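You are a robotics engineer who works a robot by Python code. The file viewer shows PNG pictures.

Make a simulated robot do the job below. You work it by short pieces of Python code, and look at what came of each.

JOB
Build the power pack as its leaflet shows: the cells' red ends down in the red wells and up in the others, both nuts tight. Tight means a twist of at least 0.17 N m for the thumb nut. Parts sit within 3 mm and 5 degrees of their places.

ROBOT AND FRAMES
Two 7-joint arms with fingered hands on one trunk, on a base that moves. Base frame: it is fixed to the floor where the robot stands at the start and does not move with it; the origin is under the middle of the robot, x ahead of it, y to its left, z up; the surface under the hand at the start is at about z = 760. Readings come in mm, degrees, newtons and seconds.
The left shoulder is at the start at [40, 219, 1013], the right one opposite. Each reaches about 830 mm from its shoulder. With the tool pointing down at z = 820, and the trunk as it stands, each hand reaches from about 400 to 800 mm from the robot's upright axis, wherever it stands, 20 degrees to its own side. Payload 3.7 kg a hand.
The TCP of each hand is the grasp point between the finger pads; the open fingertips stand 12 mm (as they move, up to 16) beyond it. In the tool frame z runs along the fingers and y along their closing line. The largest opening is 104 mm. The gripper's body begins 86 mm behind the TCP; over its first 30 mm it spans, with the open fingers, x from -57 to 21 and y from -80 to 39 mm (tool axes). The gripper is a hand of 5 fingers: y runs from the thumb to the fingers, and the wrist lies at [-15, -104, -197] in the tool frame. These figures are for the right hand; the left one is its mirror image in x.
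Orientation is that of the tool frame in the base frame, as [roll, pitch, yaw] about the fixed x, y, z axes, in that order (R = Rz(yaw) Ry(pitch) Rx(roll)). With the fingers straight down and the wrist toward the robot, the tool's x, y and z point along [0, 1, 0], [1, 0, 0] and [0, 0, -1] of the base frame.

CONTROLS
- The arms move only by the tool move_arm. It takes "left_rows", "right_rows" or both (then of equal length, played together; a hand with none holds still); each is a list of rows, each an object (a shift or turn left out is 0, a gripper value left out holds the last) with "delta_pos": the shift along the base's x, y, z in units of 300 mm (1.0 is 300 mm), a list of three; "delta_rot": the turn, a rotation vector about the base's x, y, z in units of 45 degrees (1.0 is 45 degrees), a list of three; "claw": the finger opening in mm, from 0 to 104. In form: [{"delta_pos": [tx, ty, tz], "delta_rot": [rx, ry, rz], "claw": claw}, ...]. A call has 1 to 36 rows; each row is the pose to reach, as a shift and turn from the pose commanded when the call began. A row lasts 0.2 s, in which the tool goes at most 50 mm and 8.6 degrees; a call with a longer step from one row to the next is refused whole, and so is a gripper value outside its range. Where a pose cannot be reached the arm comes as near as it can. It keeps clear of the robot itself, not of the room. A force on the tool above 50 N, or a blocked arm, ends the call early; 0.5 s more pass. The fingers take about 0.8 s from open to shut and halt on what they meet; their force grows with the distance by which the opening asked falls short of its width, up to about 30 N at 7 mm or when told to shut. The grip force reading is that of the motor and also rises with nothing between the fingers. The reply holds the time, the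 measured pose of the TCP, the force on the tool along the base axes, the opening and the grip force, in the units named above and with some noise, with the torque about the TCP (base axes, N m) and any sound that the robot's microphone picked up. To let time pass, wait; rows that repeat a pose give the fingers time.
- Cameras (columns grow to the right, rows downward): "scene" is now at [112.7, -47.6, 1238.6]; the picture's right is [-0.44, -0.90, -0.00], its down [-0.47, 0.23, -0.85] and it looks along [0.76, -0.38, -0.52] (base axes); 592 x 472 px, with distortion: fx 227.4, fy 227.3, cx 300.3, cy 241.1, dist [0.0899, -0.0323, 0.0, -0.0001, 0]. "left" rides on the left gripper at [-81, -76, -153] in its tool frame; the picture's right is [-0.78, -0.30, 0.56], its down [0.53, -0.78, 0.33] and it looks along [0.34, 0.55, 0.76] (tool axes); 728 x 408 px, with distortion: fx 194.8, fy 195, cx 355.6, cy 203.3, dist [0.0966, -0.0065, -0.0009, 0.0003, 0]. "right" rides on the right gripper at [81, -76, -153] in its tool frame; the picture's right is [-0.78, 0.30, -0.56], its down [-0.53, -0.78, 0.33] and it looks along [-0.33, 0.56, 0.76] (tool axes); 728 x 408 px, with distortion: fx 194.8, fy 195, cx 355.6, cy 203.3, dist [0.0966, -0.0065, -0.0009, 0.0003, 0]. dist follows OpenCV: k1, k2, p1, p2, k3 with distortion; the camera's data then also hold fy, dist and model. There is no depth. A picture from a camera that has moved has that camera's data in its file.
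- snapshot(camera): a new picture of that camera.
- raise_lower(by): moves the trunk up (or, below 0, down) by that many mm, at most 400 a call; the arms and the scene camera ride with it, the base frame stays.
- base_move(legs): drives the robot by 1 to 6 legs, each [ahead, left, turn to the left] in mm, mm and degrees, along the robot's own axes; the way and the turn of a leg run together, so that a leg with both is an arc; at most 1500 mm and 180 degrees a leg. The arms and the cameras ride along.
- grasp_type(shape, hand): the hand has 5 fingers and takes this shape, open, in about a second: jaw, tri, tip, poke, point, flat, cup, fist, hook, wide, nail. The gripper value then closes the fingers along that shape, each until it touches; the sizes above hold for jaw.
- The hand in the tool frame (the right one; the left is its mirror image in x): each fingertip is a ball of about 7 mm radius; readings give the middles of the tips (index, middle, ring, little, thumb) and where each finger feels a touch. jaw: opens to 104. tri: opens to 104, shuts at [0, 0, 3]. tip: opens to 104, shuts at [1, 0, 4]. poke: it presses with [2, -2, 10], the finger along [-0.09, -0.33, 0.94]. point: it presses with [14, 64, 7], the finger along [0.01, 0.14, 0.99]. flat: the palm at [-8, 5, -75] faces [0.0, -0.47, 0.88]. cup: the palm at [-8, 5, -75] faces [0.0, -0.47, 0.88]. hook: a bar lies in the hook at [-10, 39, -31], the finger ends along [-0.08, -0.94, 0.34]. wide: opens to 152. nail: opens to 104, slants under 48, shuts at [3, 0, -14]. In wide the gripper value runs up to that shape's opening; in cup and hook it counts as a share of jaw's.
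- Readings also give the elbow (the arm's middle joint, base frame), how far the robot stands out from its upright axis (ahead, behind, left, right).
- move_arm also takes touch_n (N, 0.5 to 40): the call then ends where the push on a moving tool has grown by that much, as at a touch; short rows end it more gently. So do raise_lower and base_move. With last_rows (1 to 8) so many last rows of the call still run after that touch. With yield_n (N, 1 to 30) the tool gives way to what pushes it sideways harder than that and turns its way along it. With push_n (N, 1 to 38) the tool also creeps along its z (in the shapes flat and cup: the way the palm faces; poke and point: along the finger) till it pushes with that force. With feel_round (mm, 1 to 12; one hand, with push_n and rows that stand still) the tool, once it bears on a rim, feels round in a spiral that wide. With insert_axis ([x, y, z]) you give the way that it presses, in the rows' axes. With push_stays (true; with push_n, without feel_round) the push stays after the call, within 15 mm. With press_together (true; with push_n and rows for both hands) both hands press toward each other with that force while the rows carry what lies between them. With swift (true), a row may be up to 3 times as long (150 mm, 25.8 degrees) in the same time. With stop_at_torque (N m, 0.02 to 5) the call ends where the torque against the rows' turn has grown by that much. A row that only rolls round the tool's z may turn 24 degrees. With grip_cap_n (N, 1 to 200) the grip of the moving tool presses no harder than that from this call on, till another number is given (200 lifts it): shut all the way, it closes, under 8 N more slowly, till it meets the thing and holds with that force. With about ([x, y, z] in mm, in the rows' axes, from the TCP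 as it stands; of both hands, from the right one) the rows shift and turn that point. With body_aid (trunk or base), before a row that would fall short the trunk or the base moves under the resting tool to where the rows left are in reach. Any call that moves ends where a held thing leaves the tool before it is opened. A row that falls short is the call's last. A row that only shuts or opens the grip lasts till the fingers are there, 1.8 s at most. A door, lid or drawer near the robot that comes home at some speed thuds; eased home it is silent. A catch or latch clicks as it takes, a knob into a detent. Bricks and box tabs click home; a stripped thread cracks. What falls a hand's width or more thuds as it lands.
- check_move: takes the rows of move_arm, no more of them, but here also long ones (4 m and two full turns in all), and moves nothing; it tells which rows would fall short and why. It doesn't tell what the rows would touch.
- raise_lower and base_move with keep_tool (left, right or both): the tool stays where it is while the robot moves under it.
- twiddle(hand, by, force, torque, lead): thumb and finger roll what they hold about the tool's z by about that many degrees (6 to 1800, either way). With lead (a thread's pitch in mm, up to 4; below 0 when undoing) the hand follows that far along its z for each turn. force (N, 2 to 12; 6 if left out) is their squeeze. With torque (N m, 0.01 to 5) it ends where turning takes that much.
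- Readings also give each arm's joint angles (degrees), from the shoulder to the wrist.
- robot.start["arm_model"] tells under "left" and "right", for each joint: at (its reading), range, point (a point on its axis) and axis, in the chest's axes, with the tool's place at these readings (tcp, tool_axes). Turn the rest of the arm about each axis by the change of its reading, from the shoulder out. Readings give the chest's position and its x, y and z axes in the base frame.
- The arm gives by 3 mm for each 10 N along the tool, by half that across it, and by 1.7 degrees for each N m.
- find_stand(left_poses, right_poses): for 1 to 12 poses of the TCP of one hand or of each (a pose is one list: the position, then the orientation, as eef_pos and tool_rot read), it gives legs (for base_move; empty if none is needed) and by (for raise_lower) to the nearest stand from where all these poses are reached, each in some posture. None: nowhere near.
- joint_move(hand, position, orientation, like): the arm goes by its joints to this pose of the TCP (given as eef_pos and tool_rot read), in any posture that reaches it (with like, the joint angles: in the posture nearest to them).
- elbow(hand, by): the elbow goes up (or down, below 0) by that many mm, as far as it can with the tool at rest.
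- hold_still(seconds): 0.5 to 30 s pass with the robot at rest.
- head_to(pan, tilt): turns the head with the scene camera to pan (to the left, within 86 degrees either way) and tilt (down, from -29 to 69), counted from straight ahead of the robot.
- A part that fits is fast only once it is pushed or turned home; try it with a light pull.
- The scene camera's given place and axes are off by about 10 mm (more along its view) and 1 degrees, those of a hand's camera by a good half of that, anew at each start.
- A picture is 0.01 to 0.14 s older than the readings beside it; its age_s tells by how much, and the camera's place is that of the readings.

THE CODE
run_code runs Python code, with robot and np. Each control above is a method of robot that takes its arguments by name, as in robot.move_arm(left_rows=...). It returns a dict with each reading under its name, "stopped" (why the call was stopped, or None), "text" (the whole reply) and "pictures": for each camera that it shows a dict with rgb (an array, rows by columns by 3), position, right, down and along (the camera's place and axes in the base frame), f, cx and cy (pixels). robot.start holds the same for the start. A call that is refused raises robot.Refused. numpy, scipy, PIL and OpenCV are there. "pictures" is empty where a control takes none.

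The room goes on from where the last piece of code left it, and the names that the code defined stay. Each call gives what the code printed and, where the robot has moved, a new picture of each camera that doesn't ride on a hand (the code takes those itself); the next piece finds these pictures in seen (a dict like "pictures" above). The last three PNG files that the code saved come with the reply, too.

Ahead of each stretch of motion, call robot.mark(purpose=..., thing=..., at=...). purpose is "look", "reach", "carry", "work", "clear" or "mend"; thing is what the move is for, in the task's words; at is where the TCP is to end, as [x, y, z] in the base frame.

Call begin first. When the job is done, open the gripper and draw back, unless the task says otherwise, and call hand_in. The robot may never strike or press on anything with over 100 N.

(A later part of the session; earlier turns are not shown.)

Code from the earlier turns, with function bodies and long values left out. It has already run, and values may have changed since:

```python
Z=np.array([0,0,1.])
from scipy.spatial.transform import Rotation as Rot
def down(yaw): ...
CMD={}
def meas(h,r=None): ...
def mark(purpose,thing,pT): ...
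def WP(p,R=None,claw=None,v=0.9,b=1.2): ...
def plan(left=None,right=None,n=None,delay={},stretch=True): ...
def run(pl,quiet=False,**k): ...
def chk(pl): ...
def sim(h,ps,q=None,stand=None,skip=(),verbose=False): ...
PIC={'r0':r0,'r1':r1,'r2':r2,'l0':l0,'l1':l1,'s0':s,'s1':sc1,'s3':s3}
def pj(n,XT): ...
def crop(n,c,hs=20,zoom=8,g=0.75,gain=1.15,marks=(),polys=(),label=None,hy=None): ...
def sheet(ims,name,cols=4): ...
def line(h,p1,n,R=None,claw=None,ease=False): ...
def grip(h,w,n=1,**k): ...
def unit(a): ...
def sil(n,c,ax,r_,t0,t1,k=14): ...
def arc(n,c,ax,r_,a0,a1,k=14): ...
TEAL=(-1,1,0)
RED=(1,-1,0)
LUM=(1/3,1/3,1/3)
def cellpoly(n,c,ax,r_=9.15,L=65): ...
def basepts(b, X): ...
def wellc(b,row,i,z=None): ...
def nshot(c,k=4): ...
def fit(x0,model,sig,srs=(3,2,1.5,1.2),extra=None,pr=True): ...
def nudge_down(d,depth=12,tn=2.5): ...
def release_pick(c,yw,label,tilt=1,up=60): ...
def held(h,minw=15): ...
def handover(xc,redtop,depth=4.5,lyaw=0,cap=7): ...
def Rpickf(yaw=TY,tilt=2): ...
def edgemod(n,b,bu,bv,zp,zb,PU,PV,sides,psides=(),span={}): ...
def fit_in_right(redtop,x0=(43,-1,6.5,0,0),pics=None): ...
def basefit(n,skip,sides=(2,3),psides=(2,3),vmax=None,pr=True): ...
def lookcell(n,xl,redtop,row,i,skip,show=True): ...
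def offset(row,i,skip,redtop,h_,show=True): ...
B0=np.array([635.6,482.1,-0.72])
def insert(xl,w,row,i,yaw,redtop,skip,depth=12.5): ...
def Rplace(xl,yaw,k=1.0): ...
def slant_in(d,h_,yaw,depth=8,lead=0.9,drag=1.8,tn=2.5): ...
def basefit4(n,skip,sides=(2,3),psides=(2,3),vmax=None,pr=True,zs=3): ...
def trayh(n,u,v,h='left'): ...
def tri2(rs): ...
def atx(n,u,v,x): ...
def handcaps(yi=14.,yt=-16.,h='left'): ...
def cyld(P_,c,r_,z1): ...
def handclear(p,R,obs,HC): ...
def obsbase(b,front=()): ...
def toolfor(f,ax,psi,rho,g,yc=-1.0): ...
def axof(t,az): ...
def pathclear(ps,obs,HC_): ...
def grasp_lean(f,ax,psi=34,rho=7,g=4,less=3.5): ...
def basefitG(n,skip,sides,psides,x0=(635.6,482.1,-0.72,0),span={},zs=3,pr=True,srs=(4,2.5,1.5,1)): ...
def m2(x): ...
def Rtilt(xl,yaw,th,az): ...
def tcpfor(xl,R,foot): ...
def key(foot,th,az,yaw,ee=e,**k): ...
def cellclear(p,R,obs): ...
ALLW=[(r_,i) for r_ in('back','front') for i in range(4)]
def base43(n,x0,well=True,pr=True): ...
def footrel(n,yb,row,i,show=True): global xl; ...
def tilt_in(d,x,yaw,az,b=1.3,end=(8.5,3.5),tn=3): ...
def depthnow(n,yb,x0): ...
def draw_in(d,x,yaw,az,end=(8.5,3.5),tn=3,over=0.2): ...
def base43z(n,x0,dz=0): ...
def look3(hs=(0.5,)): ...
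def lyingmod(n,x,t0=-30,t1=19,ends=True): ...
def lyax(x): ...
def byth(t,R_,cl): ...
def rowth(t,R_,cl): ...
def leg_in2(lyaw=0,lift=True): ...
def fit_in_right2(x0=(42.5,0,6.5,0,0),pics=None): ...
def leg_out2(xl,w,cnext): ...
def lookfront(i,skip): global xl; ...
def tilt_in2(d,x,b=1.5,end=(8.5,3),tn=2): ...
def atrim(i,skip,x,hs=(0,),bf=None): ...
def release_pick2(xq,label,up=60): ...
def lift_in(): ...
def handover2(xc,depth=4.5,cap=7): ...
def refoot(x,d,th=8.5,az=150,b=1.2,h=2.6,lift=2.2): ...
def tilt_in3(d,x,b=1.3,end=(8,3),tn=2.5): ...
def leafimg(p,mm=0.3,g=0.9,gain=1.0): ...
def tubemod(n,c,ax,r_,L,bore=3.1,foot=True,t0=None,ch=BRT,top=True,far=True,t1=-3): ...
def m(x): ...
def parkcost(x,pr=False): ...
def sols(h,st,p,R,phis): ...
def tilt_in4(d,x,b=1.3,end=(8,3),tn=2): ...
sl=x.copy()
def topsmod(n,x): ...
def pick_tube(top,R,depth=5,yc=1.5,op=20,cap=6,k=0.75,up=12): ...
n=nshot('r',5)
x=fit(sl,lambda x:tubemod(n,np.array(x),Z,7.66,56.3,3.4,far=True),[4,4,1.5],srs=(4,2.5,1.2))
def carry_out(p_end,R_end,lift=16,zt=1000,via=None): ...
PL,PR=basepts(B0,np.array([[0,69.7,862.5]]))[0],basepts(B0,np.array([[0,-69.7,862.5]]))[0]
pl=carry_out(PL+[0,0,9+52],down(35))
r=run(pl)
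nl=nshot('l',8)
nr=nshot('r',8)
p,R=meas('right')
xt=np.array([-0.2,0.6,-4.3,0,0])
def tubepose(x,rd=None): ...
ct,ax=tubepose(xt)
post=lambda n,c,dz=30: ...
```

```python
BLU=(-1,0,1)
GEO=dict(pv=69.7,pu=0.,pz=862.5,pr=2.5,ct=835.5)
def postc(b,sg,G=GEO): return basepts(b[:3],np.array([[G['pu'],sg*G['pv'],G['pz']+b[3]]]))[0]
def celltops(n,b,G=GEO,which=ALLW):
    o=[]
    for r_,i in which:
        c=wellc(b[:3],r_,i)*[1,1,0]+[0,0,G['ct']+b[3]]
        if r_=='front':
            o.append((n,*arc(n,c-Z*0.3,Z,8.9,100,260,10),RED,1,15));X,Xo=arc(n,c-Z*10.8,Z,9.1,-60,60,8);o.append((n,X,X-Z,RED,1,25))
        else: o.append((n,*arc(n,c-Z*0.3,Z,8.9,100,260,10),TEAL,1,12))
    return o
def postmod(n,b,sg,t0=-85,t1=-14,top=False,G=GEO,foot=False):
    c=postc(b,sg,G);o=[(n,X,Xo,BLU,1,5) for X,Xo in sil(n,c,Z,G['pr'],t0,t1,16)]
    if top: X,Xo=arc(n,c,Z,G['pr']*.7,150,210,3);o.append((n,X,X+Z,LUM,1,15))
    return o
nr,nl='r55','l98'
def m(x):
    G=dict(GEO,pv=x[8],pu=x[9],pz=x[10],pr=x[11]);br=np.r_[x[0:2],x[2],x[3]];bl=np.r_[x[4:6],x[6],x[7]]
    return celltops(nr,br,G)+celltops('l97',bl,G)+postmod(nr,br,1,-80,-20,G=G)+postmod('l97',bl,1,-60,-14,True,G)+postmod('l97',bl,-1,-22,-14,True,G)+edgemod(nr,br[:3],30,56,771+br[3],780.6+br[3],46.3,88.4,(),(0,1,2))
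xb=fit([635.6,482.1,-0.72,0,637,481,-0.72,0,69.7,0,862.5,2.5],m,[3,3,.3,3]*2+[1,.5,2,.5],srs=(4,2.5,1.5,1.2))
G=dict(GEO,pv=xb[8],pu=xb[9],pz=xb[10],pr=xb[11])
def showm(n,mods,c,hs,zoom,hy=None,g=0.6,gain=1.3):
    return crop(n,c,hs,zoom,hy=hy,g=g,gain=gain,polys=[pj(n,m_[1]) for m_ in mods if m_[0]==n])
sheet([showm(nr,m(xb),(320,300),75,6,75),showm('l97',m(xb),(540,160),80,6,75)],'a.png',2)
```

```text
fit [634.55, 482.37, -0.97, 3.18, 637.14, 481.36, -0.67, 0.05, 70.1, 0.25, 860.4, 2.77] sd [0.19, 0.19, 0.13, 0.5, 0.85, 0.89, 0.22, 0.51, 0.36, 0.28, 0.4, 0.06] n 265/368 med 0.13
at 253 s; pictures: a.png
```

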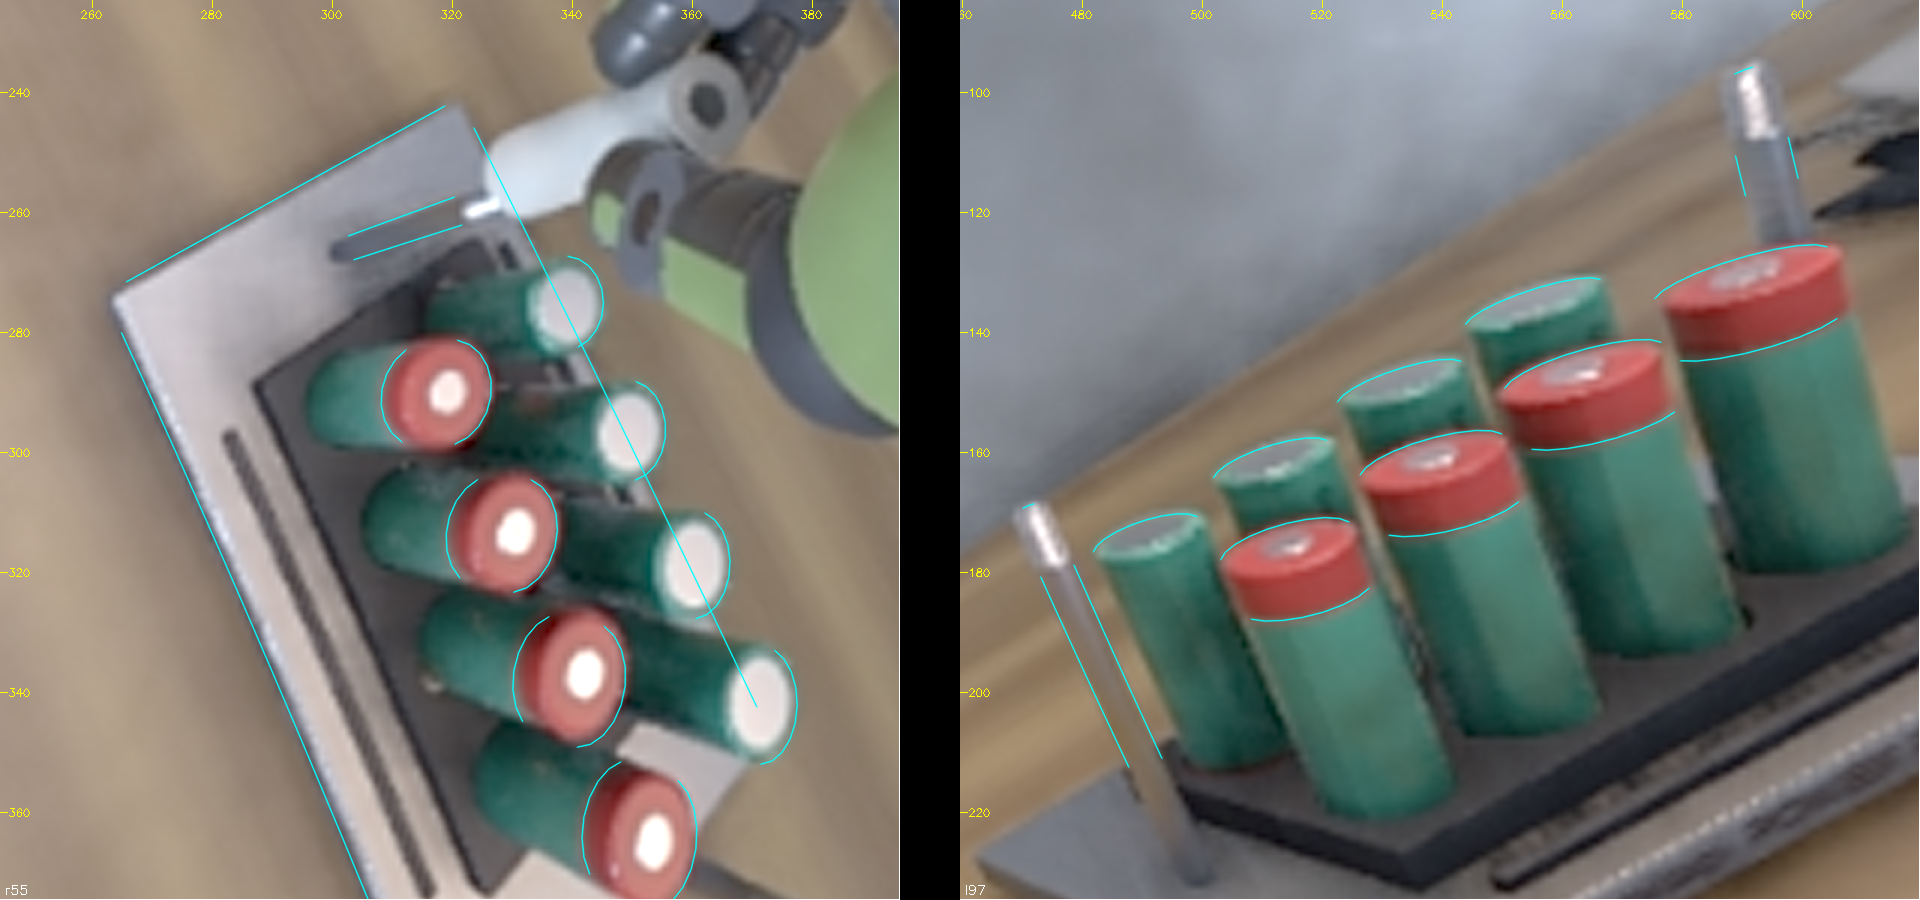

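```python
GEO.update(pv=70.,pu=0.,pz=860.7,pr=2.75)
BR=np.array([634.55,482.37,-0.85,3.2]);BL=np.array([637.14,481.36,-0.7,0.05])
def fitbase_r(n,sg,b0,plate=True,pr=True):
    return fit(b0,lambda b:celltops(n,b)+postmod(n,b,sg,-80,-20)+(edgemod(n,b[:3],30,56,771+b[3],780.6+b[3],46.3,88.4,(),(2,1 if sg>0 else 3)) if plate else []),[3,3,.15,3],srs=(5,2.5,1.2),pr=pr)
def fitbase_l(n,b0,pr=True,posts=(1,-1)):
    return fit(b0,lambda b:celltops(n,b)+sum([postmod(n,b,sg,-60 if sg>0 else -22,-14) for sg in posts],[]),[.7,.7,.1,.7],srs=(2.5,1.2),pr=pr)
def tubefit(nr,nl,sg,br,bl,x0,L=56.3,r_=7.65,chl=LUM,chr_=LUM,show=True,t0r=-22,t1l=22,srs=(4,2.5,1.2)):
    p,R=meas('right',PIC[nr]['read'])
    def m(x):
        ax=unit([x[3],x[4],1]);o=[]
        for n,b in ((nr,br),(nl,bl)):
            f=postc(b,sg)+x[:3];ch=chr_ if n==nr else chl
            o+=[(n,X,Xo,ch,0 if n==nl else 1,8) for X,Xo in sil(n,f,ax,r_,1.5,min(L-2,t1l if n==nl else 22),10)]
            X,Xo=arc(n,f,ax,r_,-70,70);o.append((n,X,Xo-(ax if n==nl else 0),ch,0 if n==nl else 1,8))
            if n==nr and L>30: o.append((n,*arc(n,f+ax*L,ax,3.4,0,330,12),LUM,-1,10))
        return o
    x=fit(x0,m,[5,5,5,.1,.1],srs=srs)
    ax=unit([x[3],x[4],1]);f=postc(br,sg)+x[:3];a=R.T@ax;xt=np.r_[R.T@(f+ax*L-p),a[0]/a[2],a[1]/a[2]];print('tube in tool',np.round(xt,2).tolist())
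    if show: sheet([crop(n,pj(n,postc(b,sg)+[0,0,12])[0],32,11,hy=32,g=0.6,gain=1.2,polys=cellpoly(n,postc(b,sg)+x[:3]+ax*L,ax,r_,L)+post(n,postc(b,sg))) for n,b in ((nr,br),(nl,bl))],'a.png',2)
    return x,xt
BR=fitbase_r(nr,1,BR);BL=fitbase_l(nl,BL)
ct,ax=tubepose(xt);x0=np.r_[ct-ax*56.3-postc(BR,1),0,0];print(x0)
x,xt=tubefit(nr,nl,1,BR,BL,x0)
```

```text
fit [634.53, 482.39, -0.94, 3.26] sd [0.19, 0.19, 0.11, 0.51] n 114/172 med 0.12
fit [636.0, 481.06, -0.74, -0.35] sd [0.33, 0.36, 0.08, 0.23] n 125/176 med 0.13
[1.5 4.4 9.4 0.  0. ]
fit [-0.34, 2.82, 11.83, 0.0, 0.01] sd [0.23, 0.15, 0.24, 0.01, 0.0] n 68/80 med 0.18
tube in tool [0.14, -0.93, -6.7, -0.01, -0.02]
at 253 s; pictures: a.png
```

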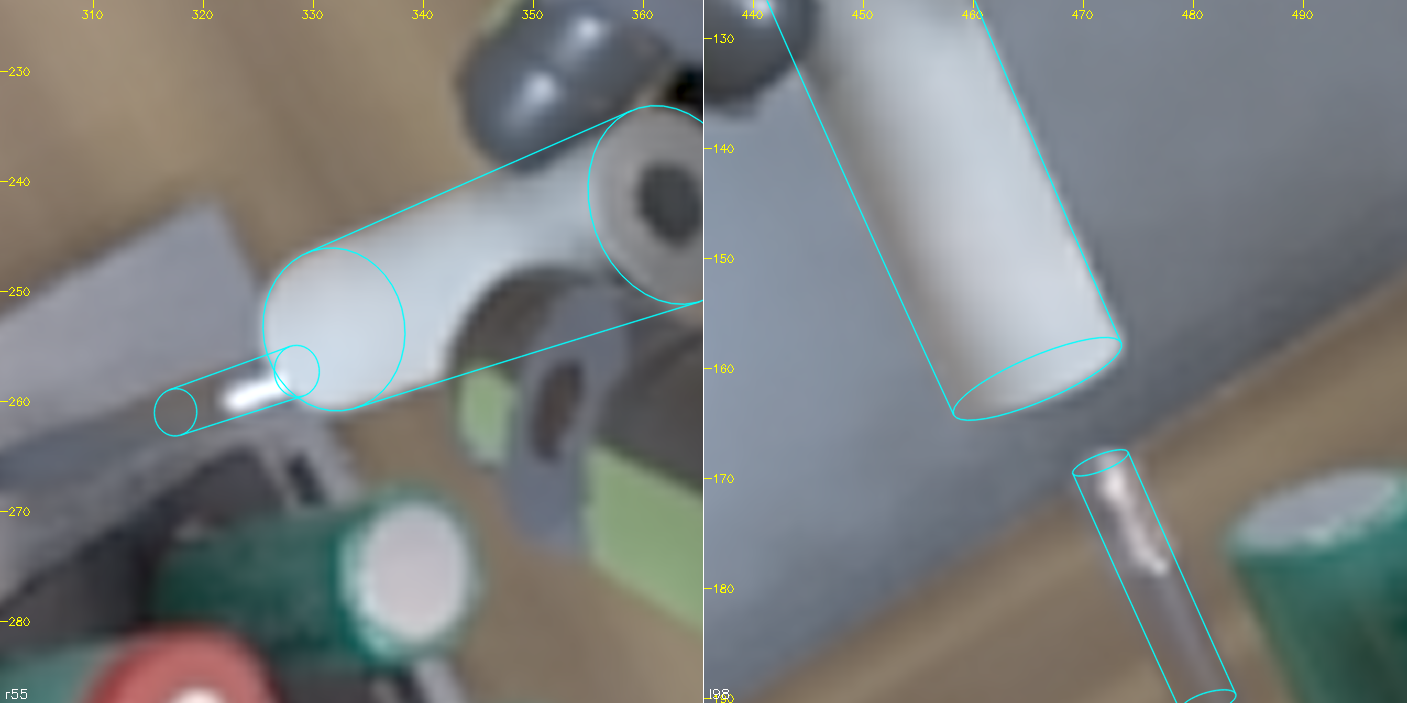

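```python
def movefoot(d,goal,n=2,**k): return run(line('right',CMD['right'][0]+np.array(goal,float)-np.array(d[:3]),n,ease=True),**k)
def seetube(sg,x0,**k):
    global BR,BL
    nl=nshot('l',6);nr=nshot('r',6);BR=fitbase_r(nr,sg,BR,pr=False);BL=fitbase_l(nl,BL,pr=False)
    return tubefit(nr,nl,sg,BR,BL,x0,**k)
r=movefoot(x,[0,0,3])
x,xt=seetube(1,np.r_[0,0,3,x[3:]])
```

```text
t 254.9 chest [ 124.9  235.1 1226.2] hd 28.6 ['right_touch: [[6.2, 4.6, 4.4], [-4.8, 6.8, 4.1], -, -, [1.3, -6.1, 2.8]]', "right joints allow a turn about the tool's z of: [60.0, -80.0]"]
  right [637.3 551.1 914.8] err [0.5 2.2 0.1] [ 0.6 -0.1  0.1] F [ 0.8  0.  -0.5] w 4.6 g 6.5 | q [70, 8, -80, 71, 37, -69, 61] phi 73 clr 162 bin14
fit [1.49, -2.77, 1.42, -0.02, 0.04] sd [0.24, 0.16, 0.23, 0.01, 0.0] n 67/80 med 0.17
tube in tool [1.64, -0.86, -6.12, -0.05, -0.02]
at 255 s; pictures: scene, a.png
```

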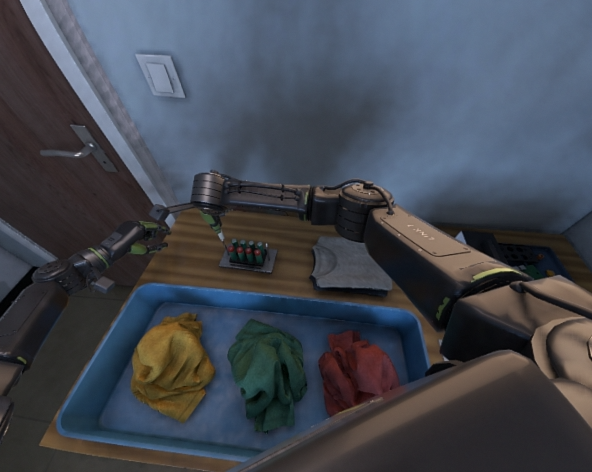

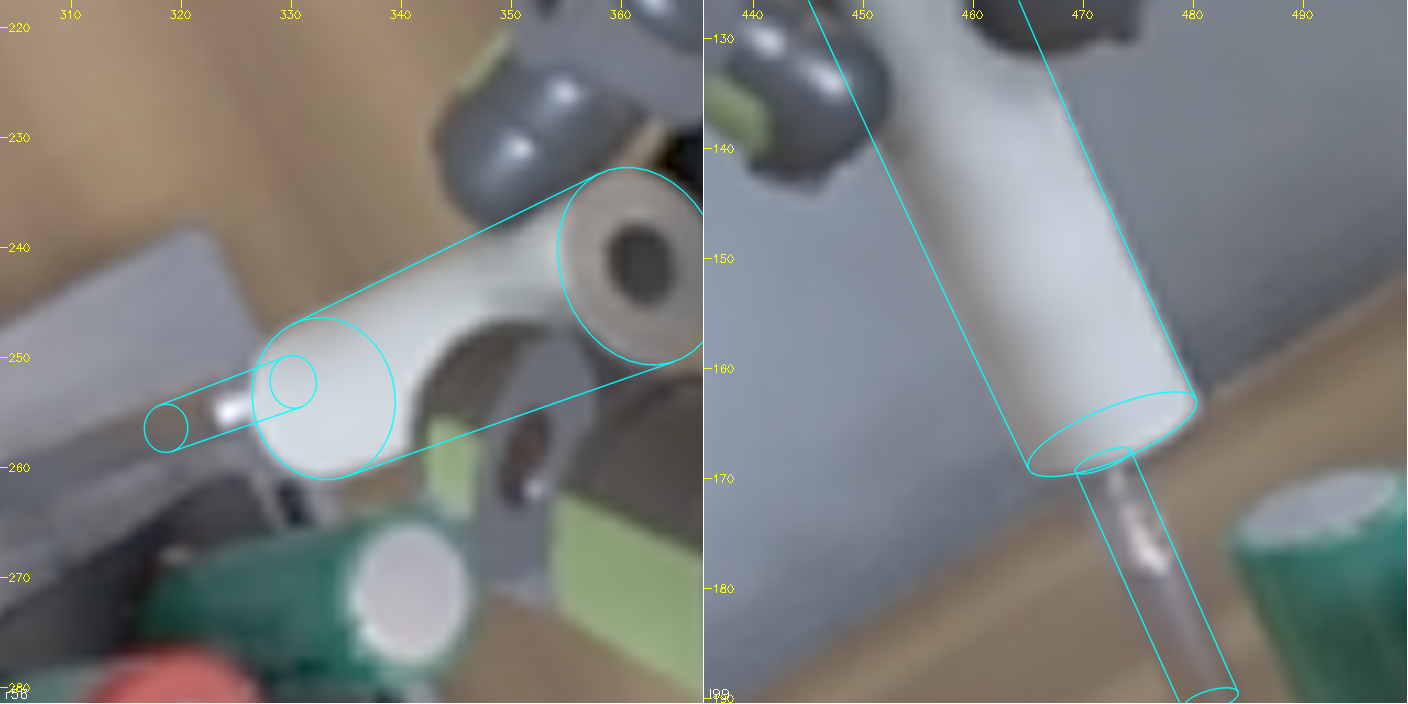

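```python
def movefoot2(x,xt,goal,L=56.3,n=2,level=True,lift=0,**k):
    pc,Rc0=CMD['right'];fb=xt[:3]+unit([xt[3],xt[4],1])*L;f0=pc+Rc0@fb;a=unit([x[3],x[4],1])
    R1=Rot.from_rotvec(np.cross(a,Z)*(1 if level else 0)).as_matrix()@Rc0
    pl=line('right',f0+np.array(goal,float)-x[:3]-R1@fb,n,R1,ease=True)
    if lift: pl['right']=[(pc+[0,0,lift],Rc0,None)]+pl['right'][-1:]
    return run(pl,**k)
r=movefoot2(x,xt,[0,-0.3,3],lift=1.6)
x,xt=seetube(1,np.r_[0,0,3,0,0])
```

```text
t 255.9 chest [ 124.9  235.2 1224.6] hd 28.6 ['right_touch: [[5.5, 4.9, 4.6], [-5.3, 7.1, 4.0], -, -, [0.1, -4.7, 2.7]]', "right joints allow a turn about the tool's z of: [70.0, -80.0]"]
  right [636.4 553.3 916.7] err [0.3 3.7 0.4] [ 0.3 -0.2  0.2] F [-0.3 -0.7 -0.9] w 6.2 g 6.4 | q [71, 9, -81, 72, 38, -67, 62] phi 74 clr 163 bin14
fit [0.36, -2.36, 3.62, -0.0, 0.03] sd [0.23, 0.16, 0.21, 0.01, 0.0] n 68/80 med 0.15
tube in tool [-0.1, -1.56, -7.91, -0.07, -0.03]
at 256 s; pictures: scene, a.png
```

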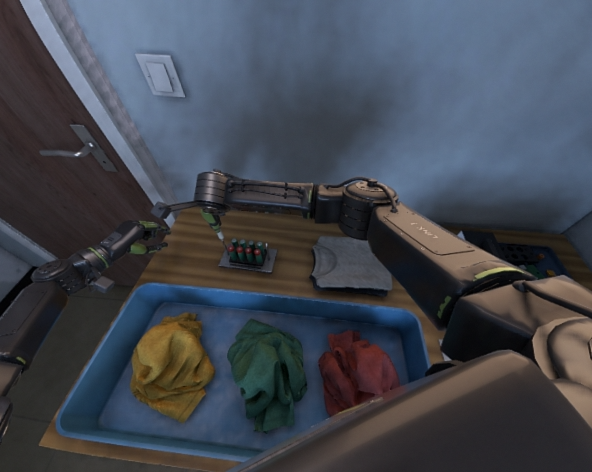

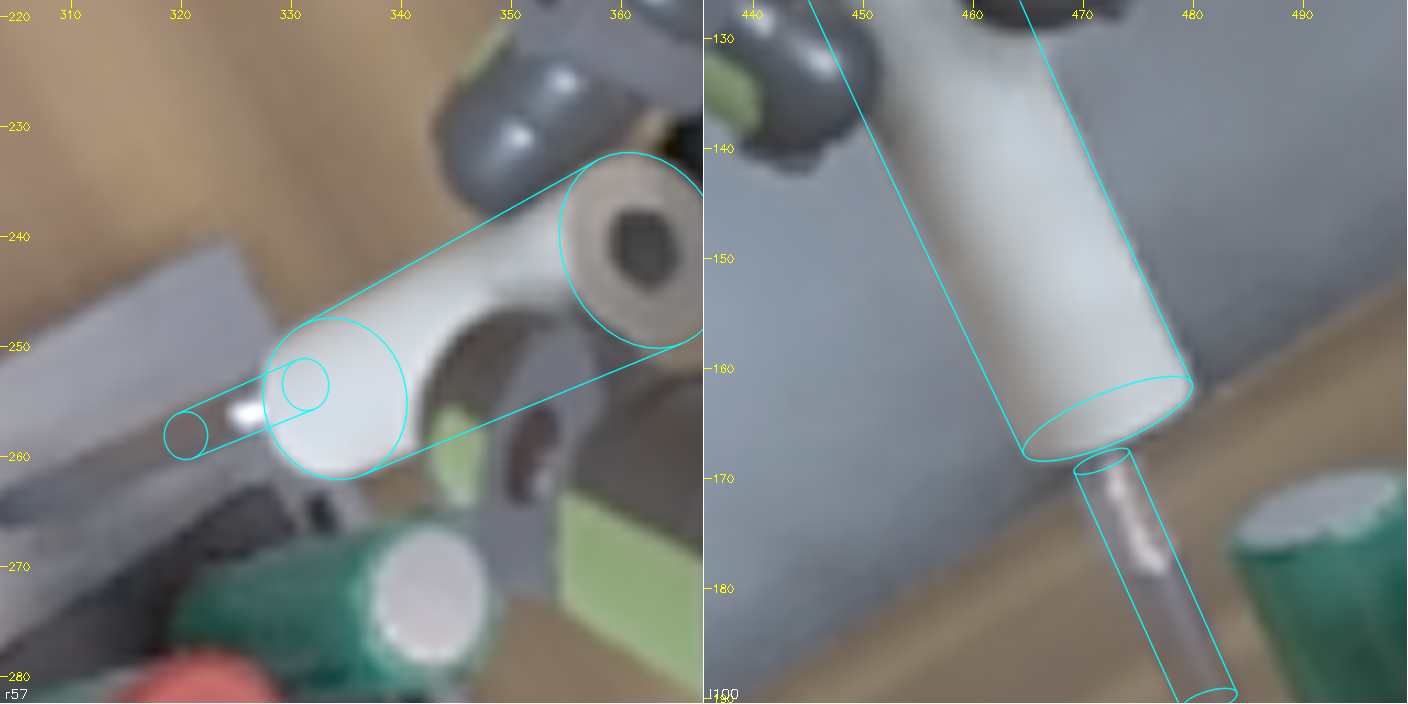

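```python
def thread(d,depth=14,tn=2,add=(0,0)):
    p0,R=CMD['right'];o=np.array([-d[0]+add[0],-d[1]+add[1],0]);z0=meas('right')[0][2]
    zs=[-0.3*d[2],-d[2]-1,-d[2]-5,-d[2]-depth]
    r=run({'right':[(p0+o+[0,0,z],R,None) for z in zs]},touch_n=tn);dep=z0-meas('right')[0][2]-d[2];print('depth %.1f'%dep);return dep
dep=thread(x,add=(0,0.3))
x,xt=seetube(1,np.r_[0,0,-dep,x[3:]])
```

```text
STOPPED: stopped in row 4 (right hand): the force on the tool changed by as much as was asked; the commanded pose now lies on the row's line, as far along as the tool got
t 257.1 chest [ 125.   235.2 1224.6] hd 28.6 ['right_touch: [[6.4, 4.1, 4.2], [-4.7, 7.0, 3.0], -, -, [-0.5, -5.0, 3.0]]', "right joints allow a turn about the tool's z of: [60.0, -80.0]", "stopped in row 4 (right hand): the force on the tool changed by as much as was asked; the commanded pose now lies on the row's line, as far along as the tool got"]
  right [636.9 555.5 913.4] err [0. 0. 0.] [0. 0. 0.] F [ 0.5  0.1 -0.2] w 5.2 g 6.4 | q [70, 9, -81, 71, 38, -67, 62] phi 74 clr 161 bin14
depth -0.3
fit [0.18, 1.86, 0.63, 0.01, 0.01] sd [0.23, 0.15, 0.22, 0.01, 0.0] n 70/80 med 0.16
tube in tool [-0.43, -0.59, -7.22, -0.04, -0.03]
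at 257 s; pictures: scene, a.png
```

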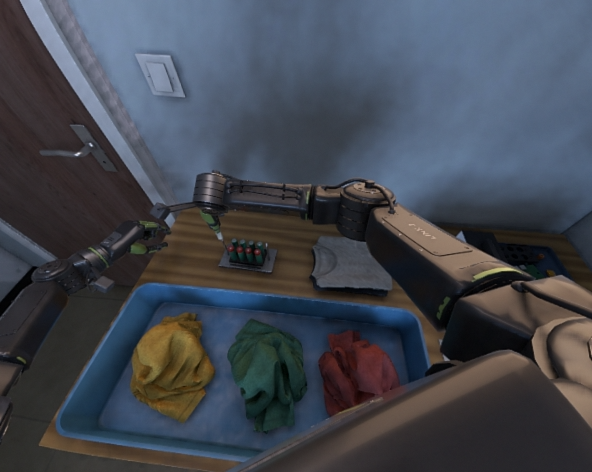

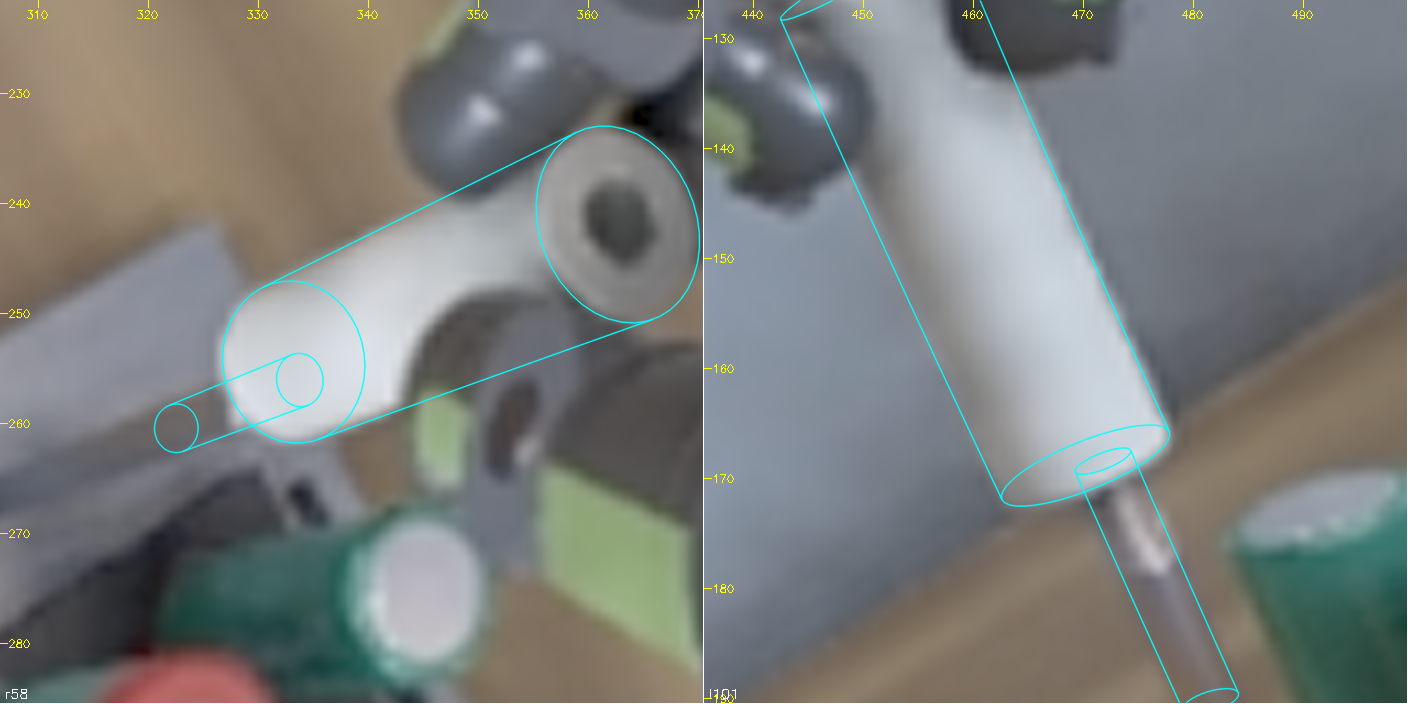

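```python
p0,R=CMD['right'];z0=meas('right')[0][2]
r=run({'right':[(p0+[-0.2*t,-2.8*t,0],R,None) for t in (0.25,0.45,0.65,0.85,1)]},push_n=1.2,insert_axis=[0,0,-1])
dep=z0-meas('right')[0][2];print('sank',dep)
nl=nshot('l',6);nr=nshot('r',6)
sheet([crop(nr,(335,255),45,8,hy=45,g=0.6,gain=1.2),crop(nl,(478,170),60,6,hy=60,g=0.6,gain=1.2)],'a.png',2)
```

```text
t 258.4 chest [ 124.7  235.1 1224.6] hd 28.6 ['right_touch: [[6.2, 5.8, 4.3], [-5.4, 6.8, 3.3], -, -, [0.1, -4.7, 2.8]]', "right joints allow a turn about the tool's z of: [70.0, -80.0]"]
  right [636.6 551.3 912.2] err [0. 0. 0.] [0. 0. 0.] F [0.3 0.3 1.7] w 7.3 g 6.2 | q [70, 9, -81, 72, 38, -67, 62] phi 74 clr 160 bin14
sank 1.1999999999999318
at 258 s; pictures: scene, a.png
```

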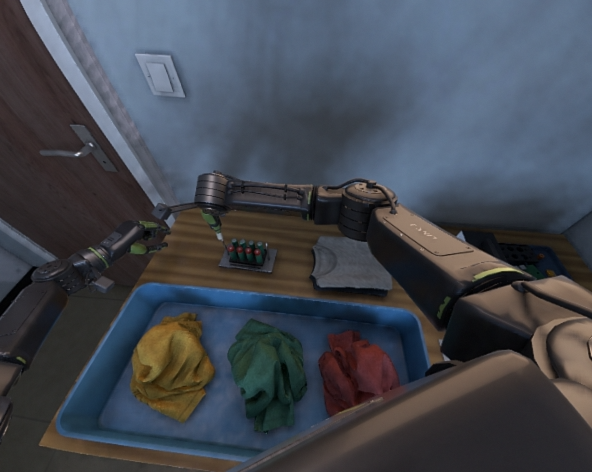

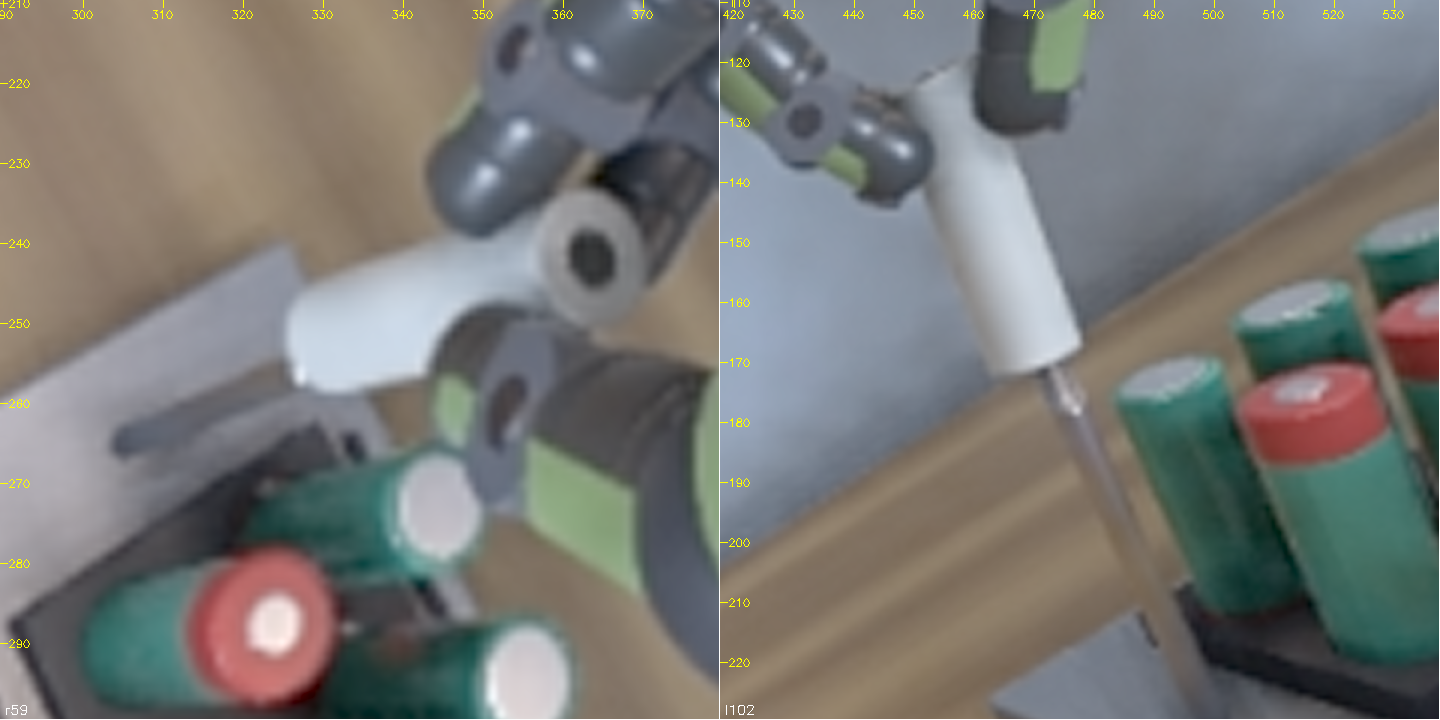

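```python
BR=fitbase_r(nr,1,BR,pr=False);BL=fitbase_l(nl,BL,pr=False)
x,xt=tubefit(nr,nl,1,BR,BL,np.r_[0,1.8,0.5,0,-0.04]);print(BR,BL)
```

```text
fit [-0.4, 2.38, 0.78, 0.02, -0.06] sd [0.23, 0.15, 0.22, 0.01, 0.0] n 72/80 med 0.17
tube in tool [0.56, 0.56, -8.74, 0.02, 0.01]
[634.9 482.7  -1.1   3.3] [635.9 481.1  -0.7  -0.2]
at 258 s; pictures: a.png
```

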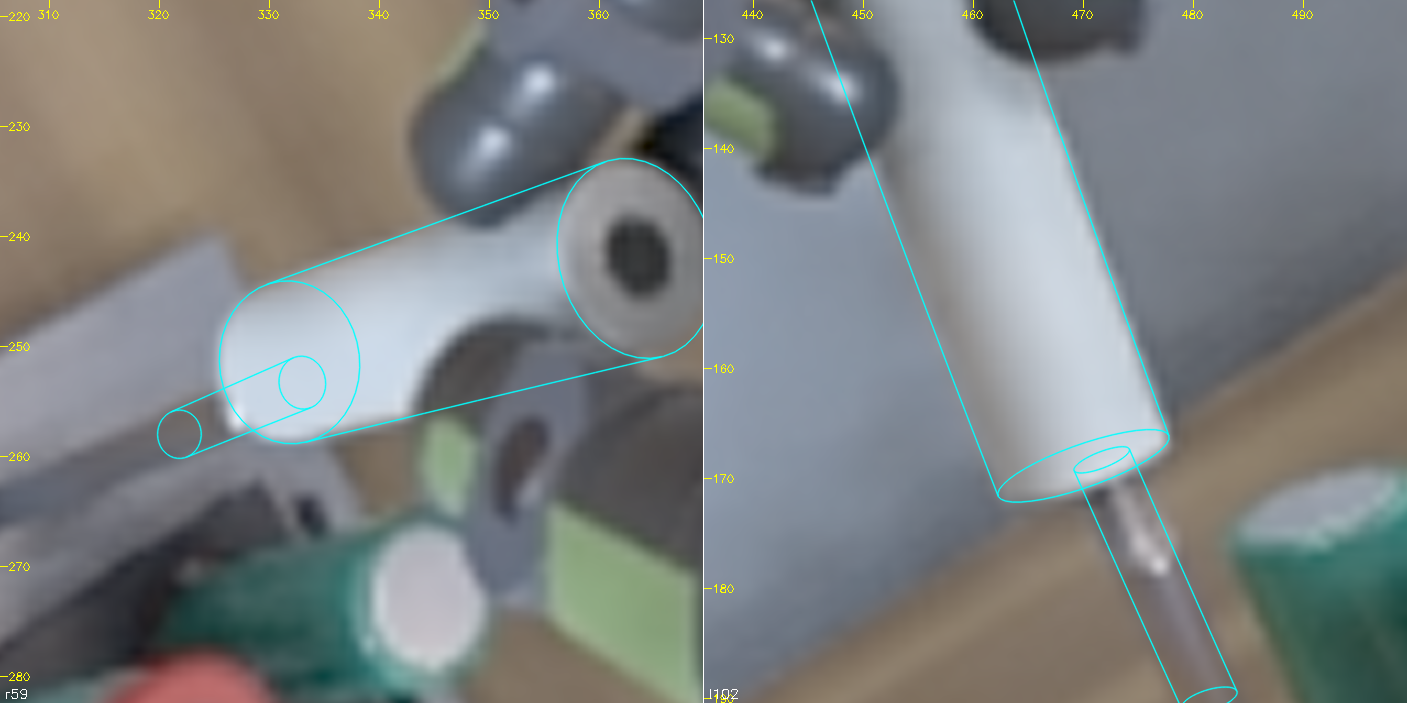

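```python
def recentre(x,xt,L=56.3,lift=3.5,h=3.0,goal=(0,0),level=True):
    pc,Rc0=CMD['right'];fb=xt[:3]+unit([xt[3],xt[4],1])*L;f0=pc+Rc0@fb;a=unit([x[3],x[4],1])
    R1=Rot.from_rotvec(np.cross(a,Z)*(1 if level else 0)).as_matrix()@Rc0;p1=f0+np.r_[goal[0]-x[0],goal[1]-x[1],h]-R1@fb
    return run({'right':[(pc+[0,0,lift],Rc0,None),(pc+[0,0,lift],Rc0,None),(p1,R1,None)]})
r=recentre(x,xt)
x,xt=seetube(1,np.r_[0,0,3.7,0,0])
```

```text
t 259.4 chest [ 126.2  236.2 1225.2] hd 28.6 ['right_touch: [[5.7, 5.1, 4.0], [-5.0, 6.9, 3.2], -, -, [0.0, -4.7, 3.4]]', "right joints allow a turn about the tool's z of: [60.0, -80.0]"]
  right [635.6 552.7 915.8] err [-0.6  0.9  0.4] [ 0.4  0.2 -0.2] F [ 0.4 -0.1 -0.7] w 7.3 g 6.4 | q [71, 7, -81, 70, 39, -69, 61] phi 75 clr 164 bin14
fit [-0.56, -1.79, 2.9, 0.02, 0.04] sd [0.25, 0.16, 0.22, 0.01, 0.0] n 68/80 med 0.17
tube in tool [-0.17, 0.64, -7.1, -0.01, -0.03]
at 259 s; pictures: scene, a.png
```

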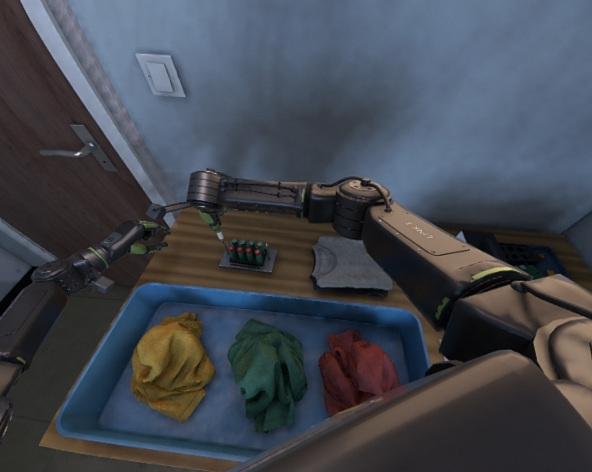

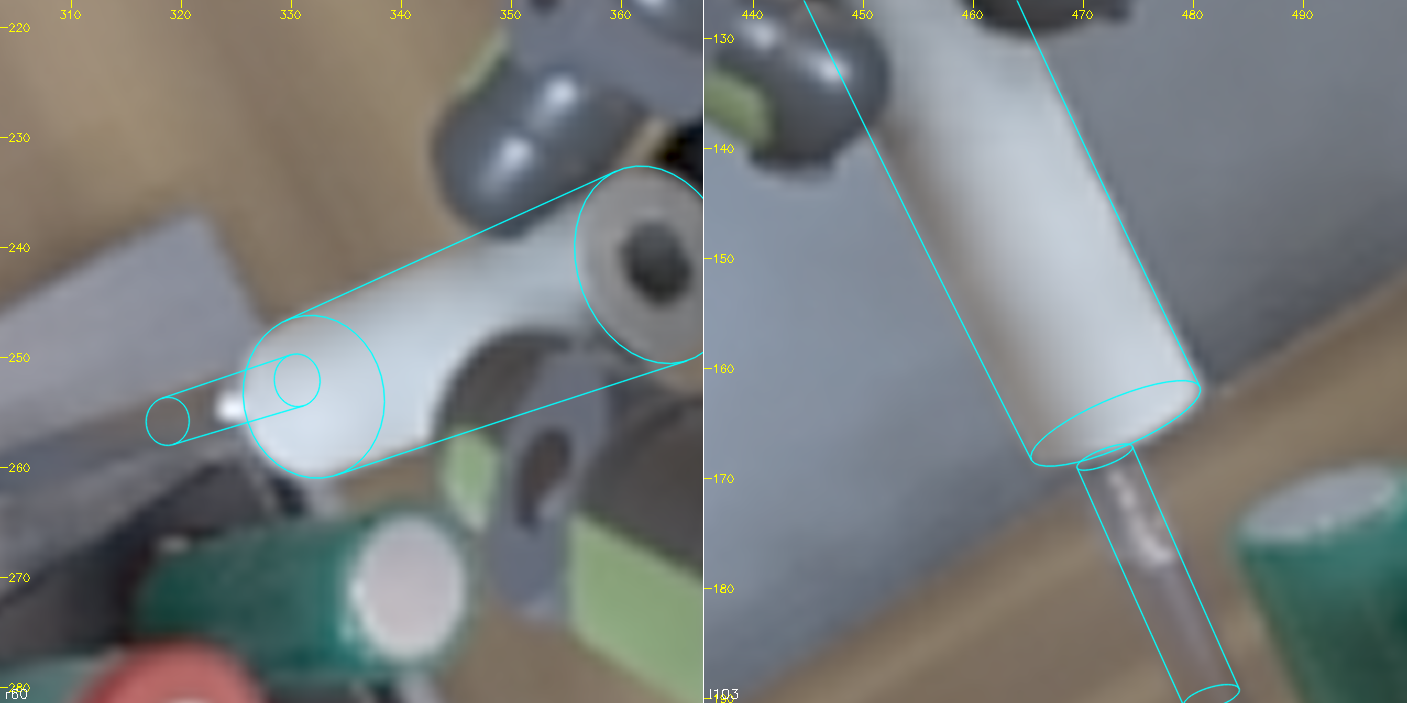

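```python
r=movefoot(x,[0,0,2.6],n=1)
x,xt=seetube(1,np.r_[0,0,2.6,x[3:]])
```

```text
t 260.1 chest [ 126.3  235.8 1225.3] hd 28.6 ['right_touch: [[5.0, 5.0, 4.2], [-5.3, 7.1, 2.8], -, -, [0.2, -6.1, 2.7]]', "right joints allow a turn about the tool's z of: [60.0, -80.0]"]
  right [637.7 554.2 915.9] err [0.9 0.6 0.8] [ 0.4  0.2 -0.2] F [-0.   0.3 -0.3] w 7.2 g 6.6 | q [71, 7, -81, 69, 39, -69, 60] phi 75 clr 165 bin14
fit [1.14, -0.63, 2.49, 0.01, 0.02] sd [0.24, 0.16, 0.22, 0.01, 0.0] n 68/80 med 0.18
tube in tool [0.51, -0.9, -7.98, -0.0, -0.01]
at 260 s; pictures: scene, a.png
```

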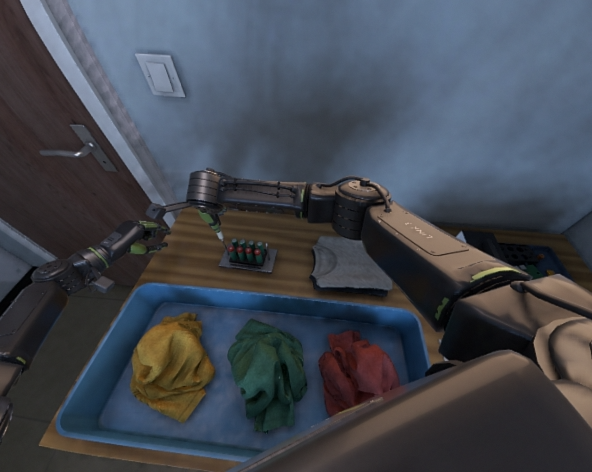

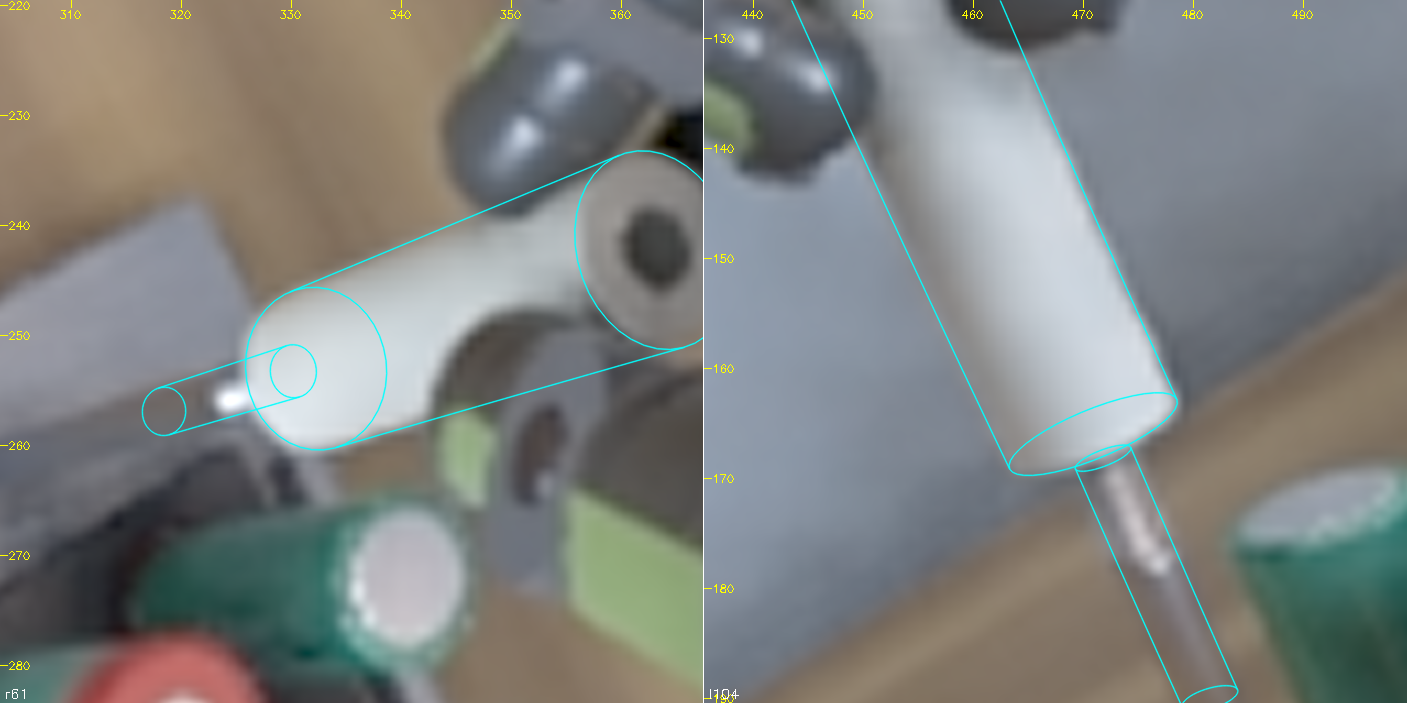

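```python
dep=thread(x*[0.85,0.85,1,1,1],tn=1.5)
x,xt=seetube(1,np.r_[0,0,-dep,x[3:]])
```

```text
t 261.4 chest [ 126.4  235.7 1225.3] hd 28.6 ['right_touch: [[4.5, 5.4, 2.9], [-4.7, 7.4, 3.1], -, -, [-0.7, -6.7, 3.0]]', "right joints allow a turn about the tool's z of: [60.0, -80.0]"]
  right [636.5 554.4 898.4] err [ 0.8  0.3 -0.2] [ 0.4  0.2 -0.2] F [ 0.   0.  -0.5] w 7.2 g 6.2 | q [70, 6, -82, 68, 37, -68, 61] phi 74 clr 152 bin14
depth 15.0
fit [0.12, -0.31, -14.36, -0.0, 0.04] sd [0.24, 0.16, 0.25, 0.01, 0.0] n 77/80 med 0.15
tube in tool [1.41, -1.3, -6.95, -0.02, -0.01]
at 261 s; pictures: scene, a.png
```

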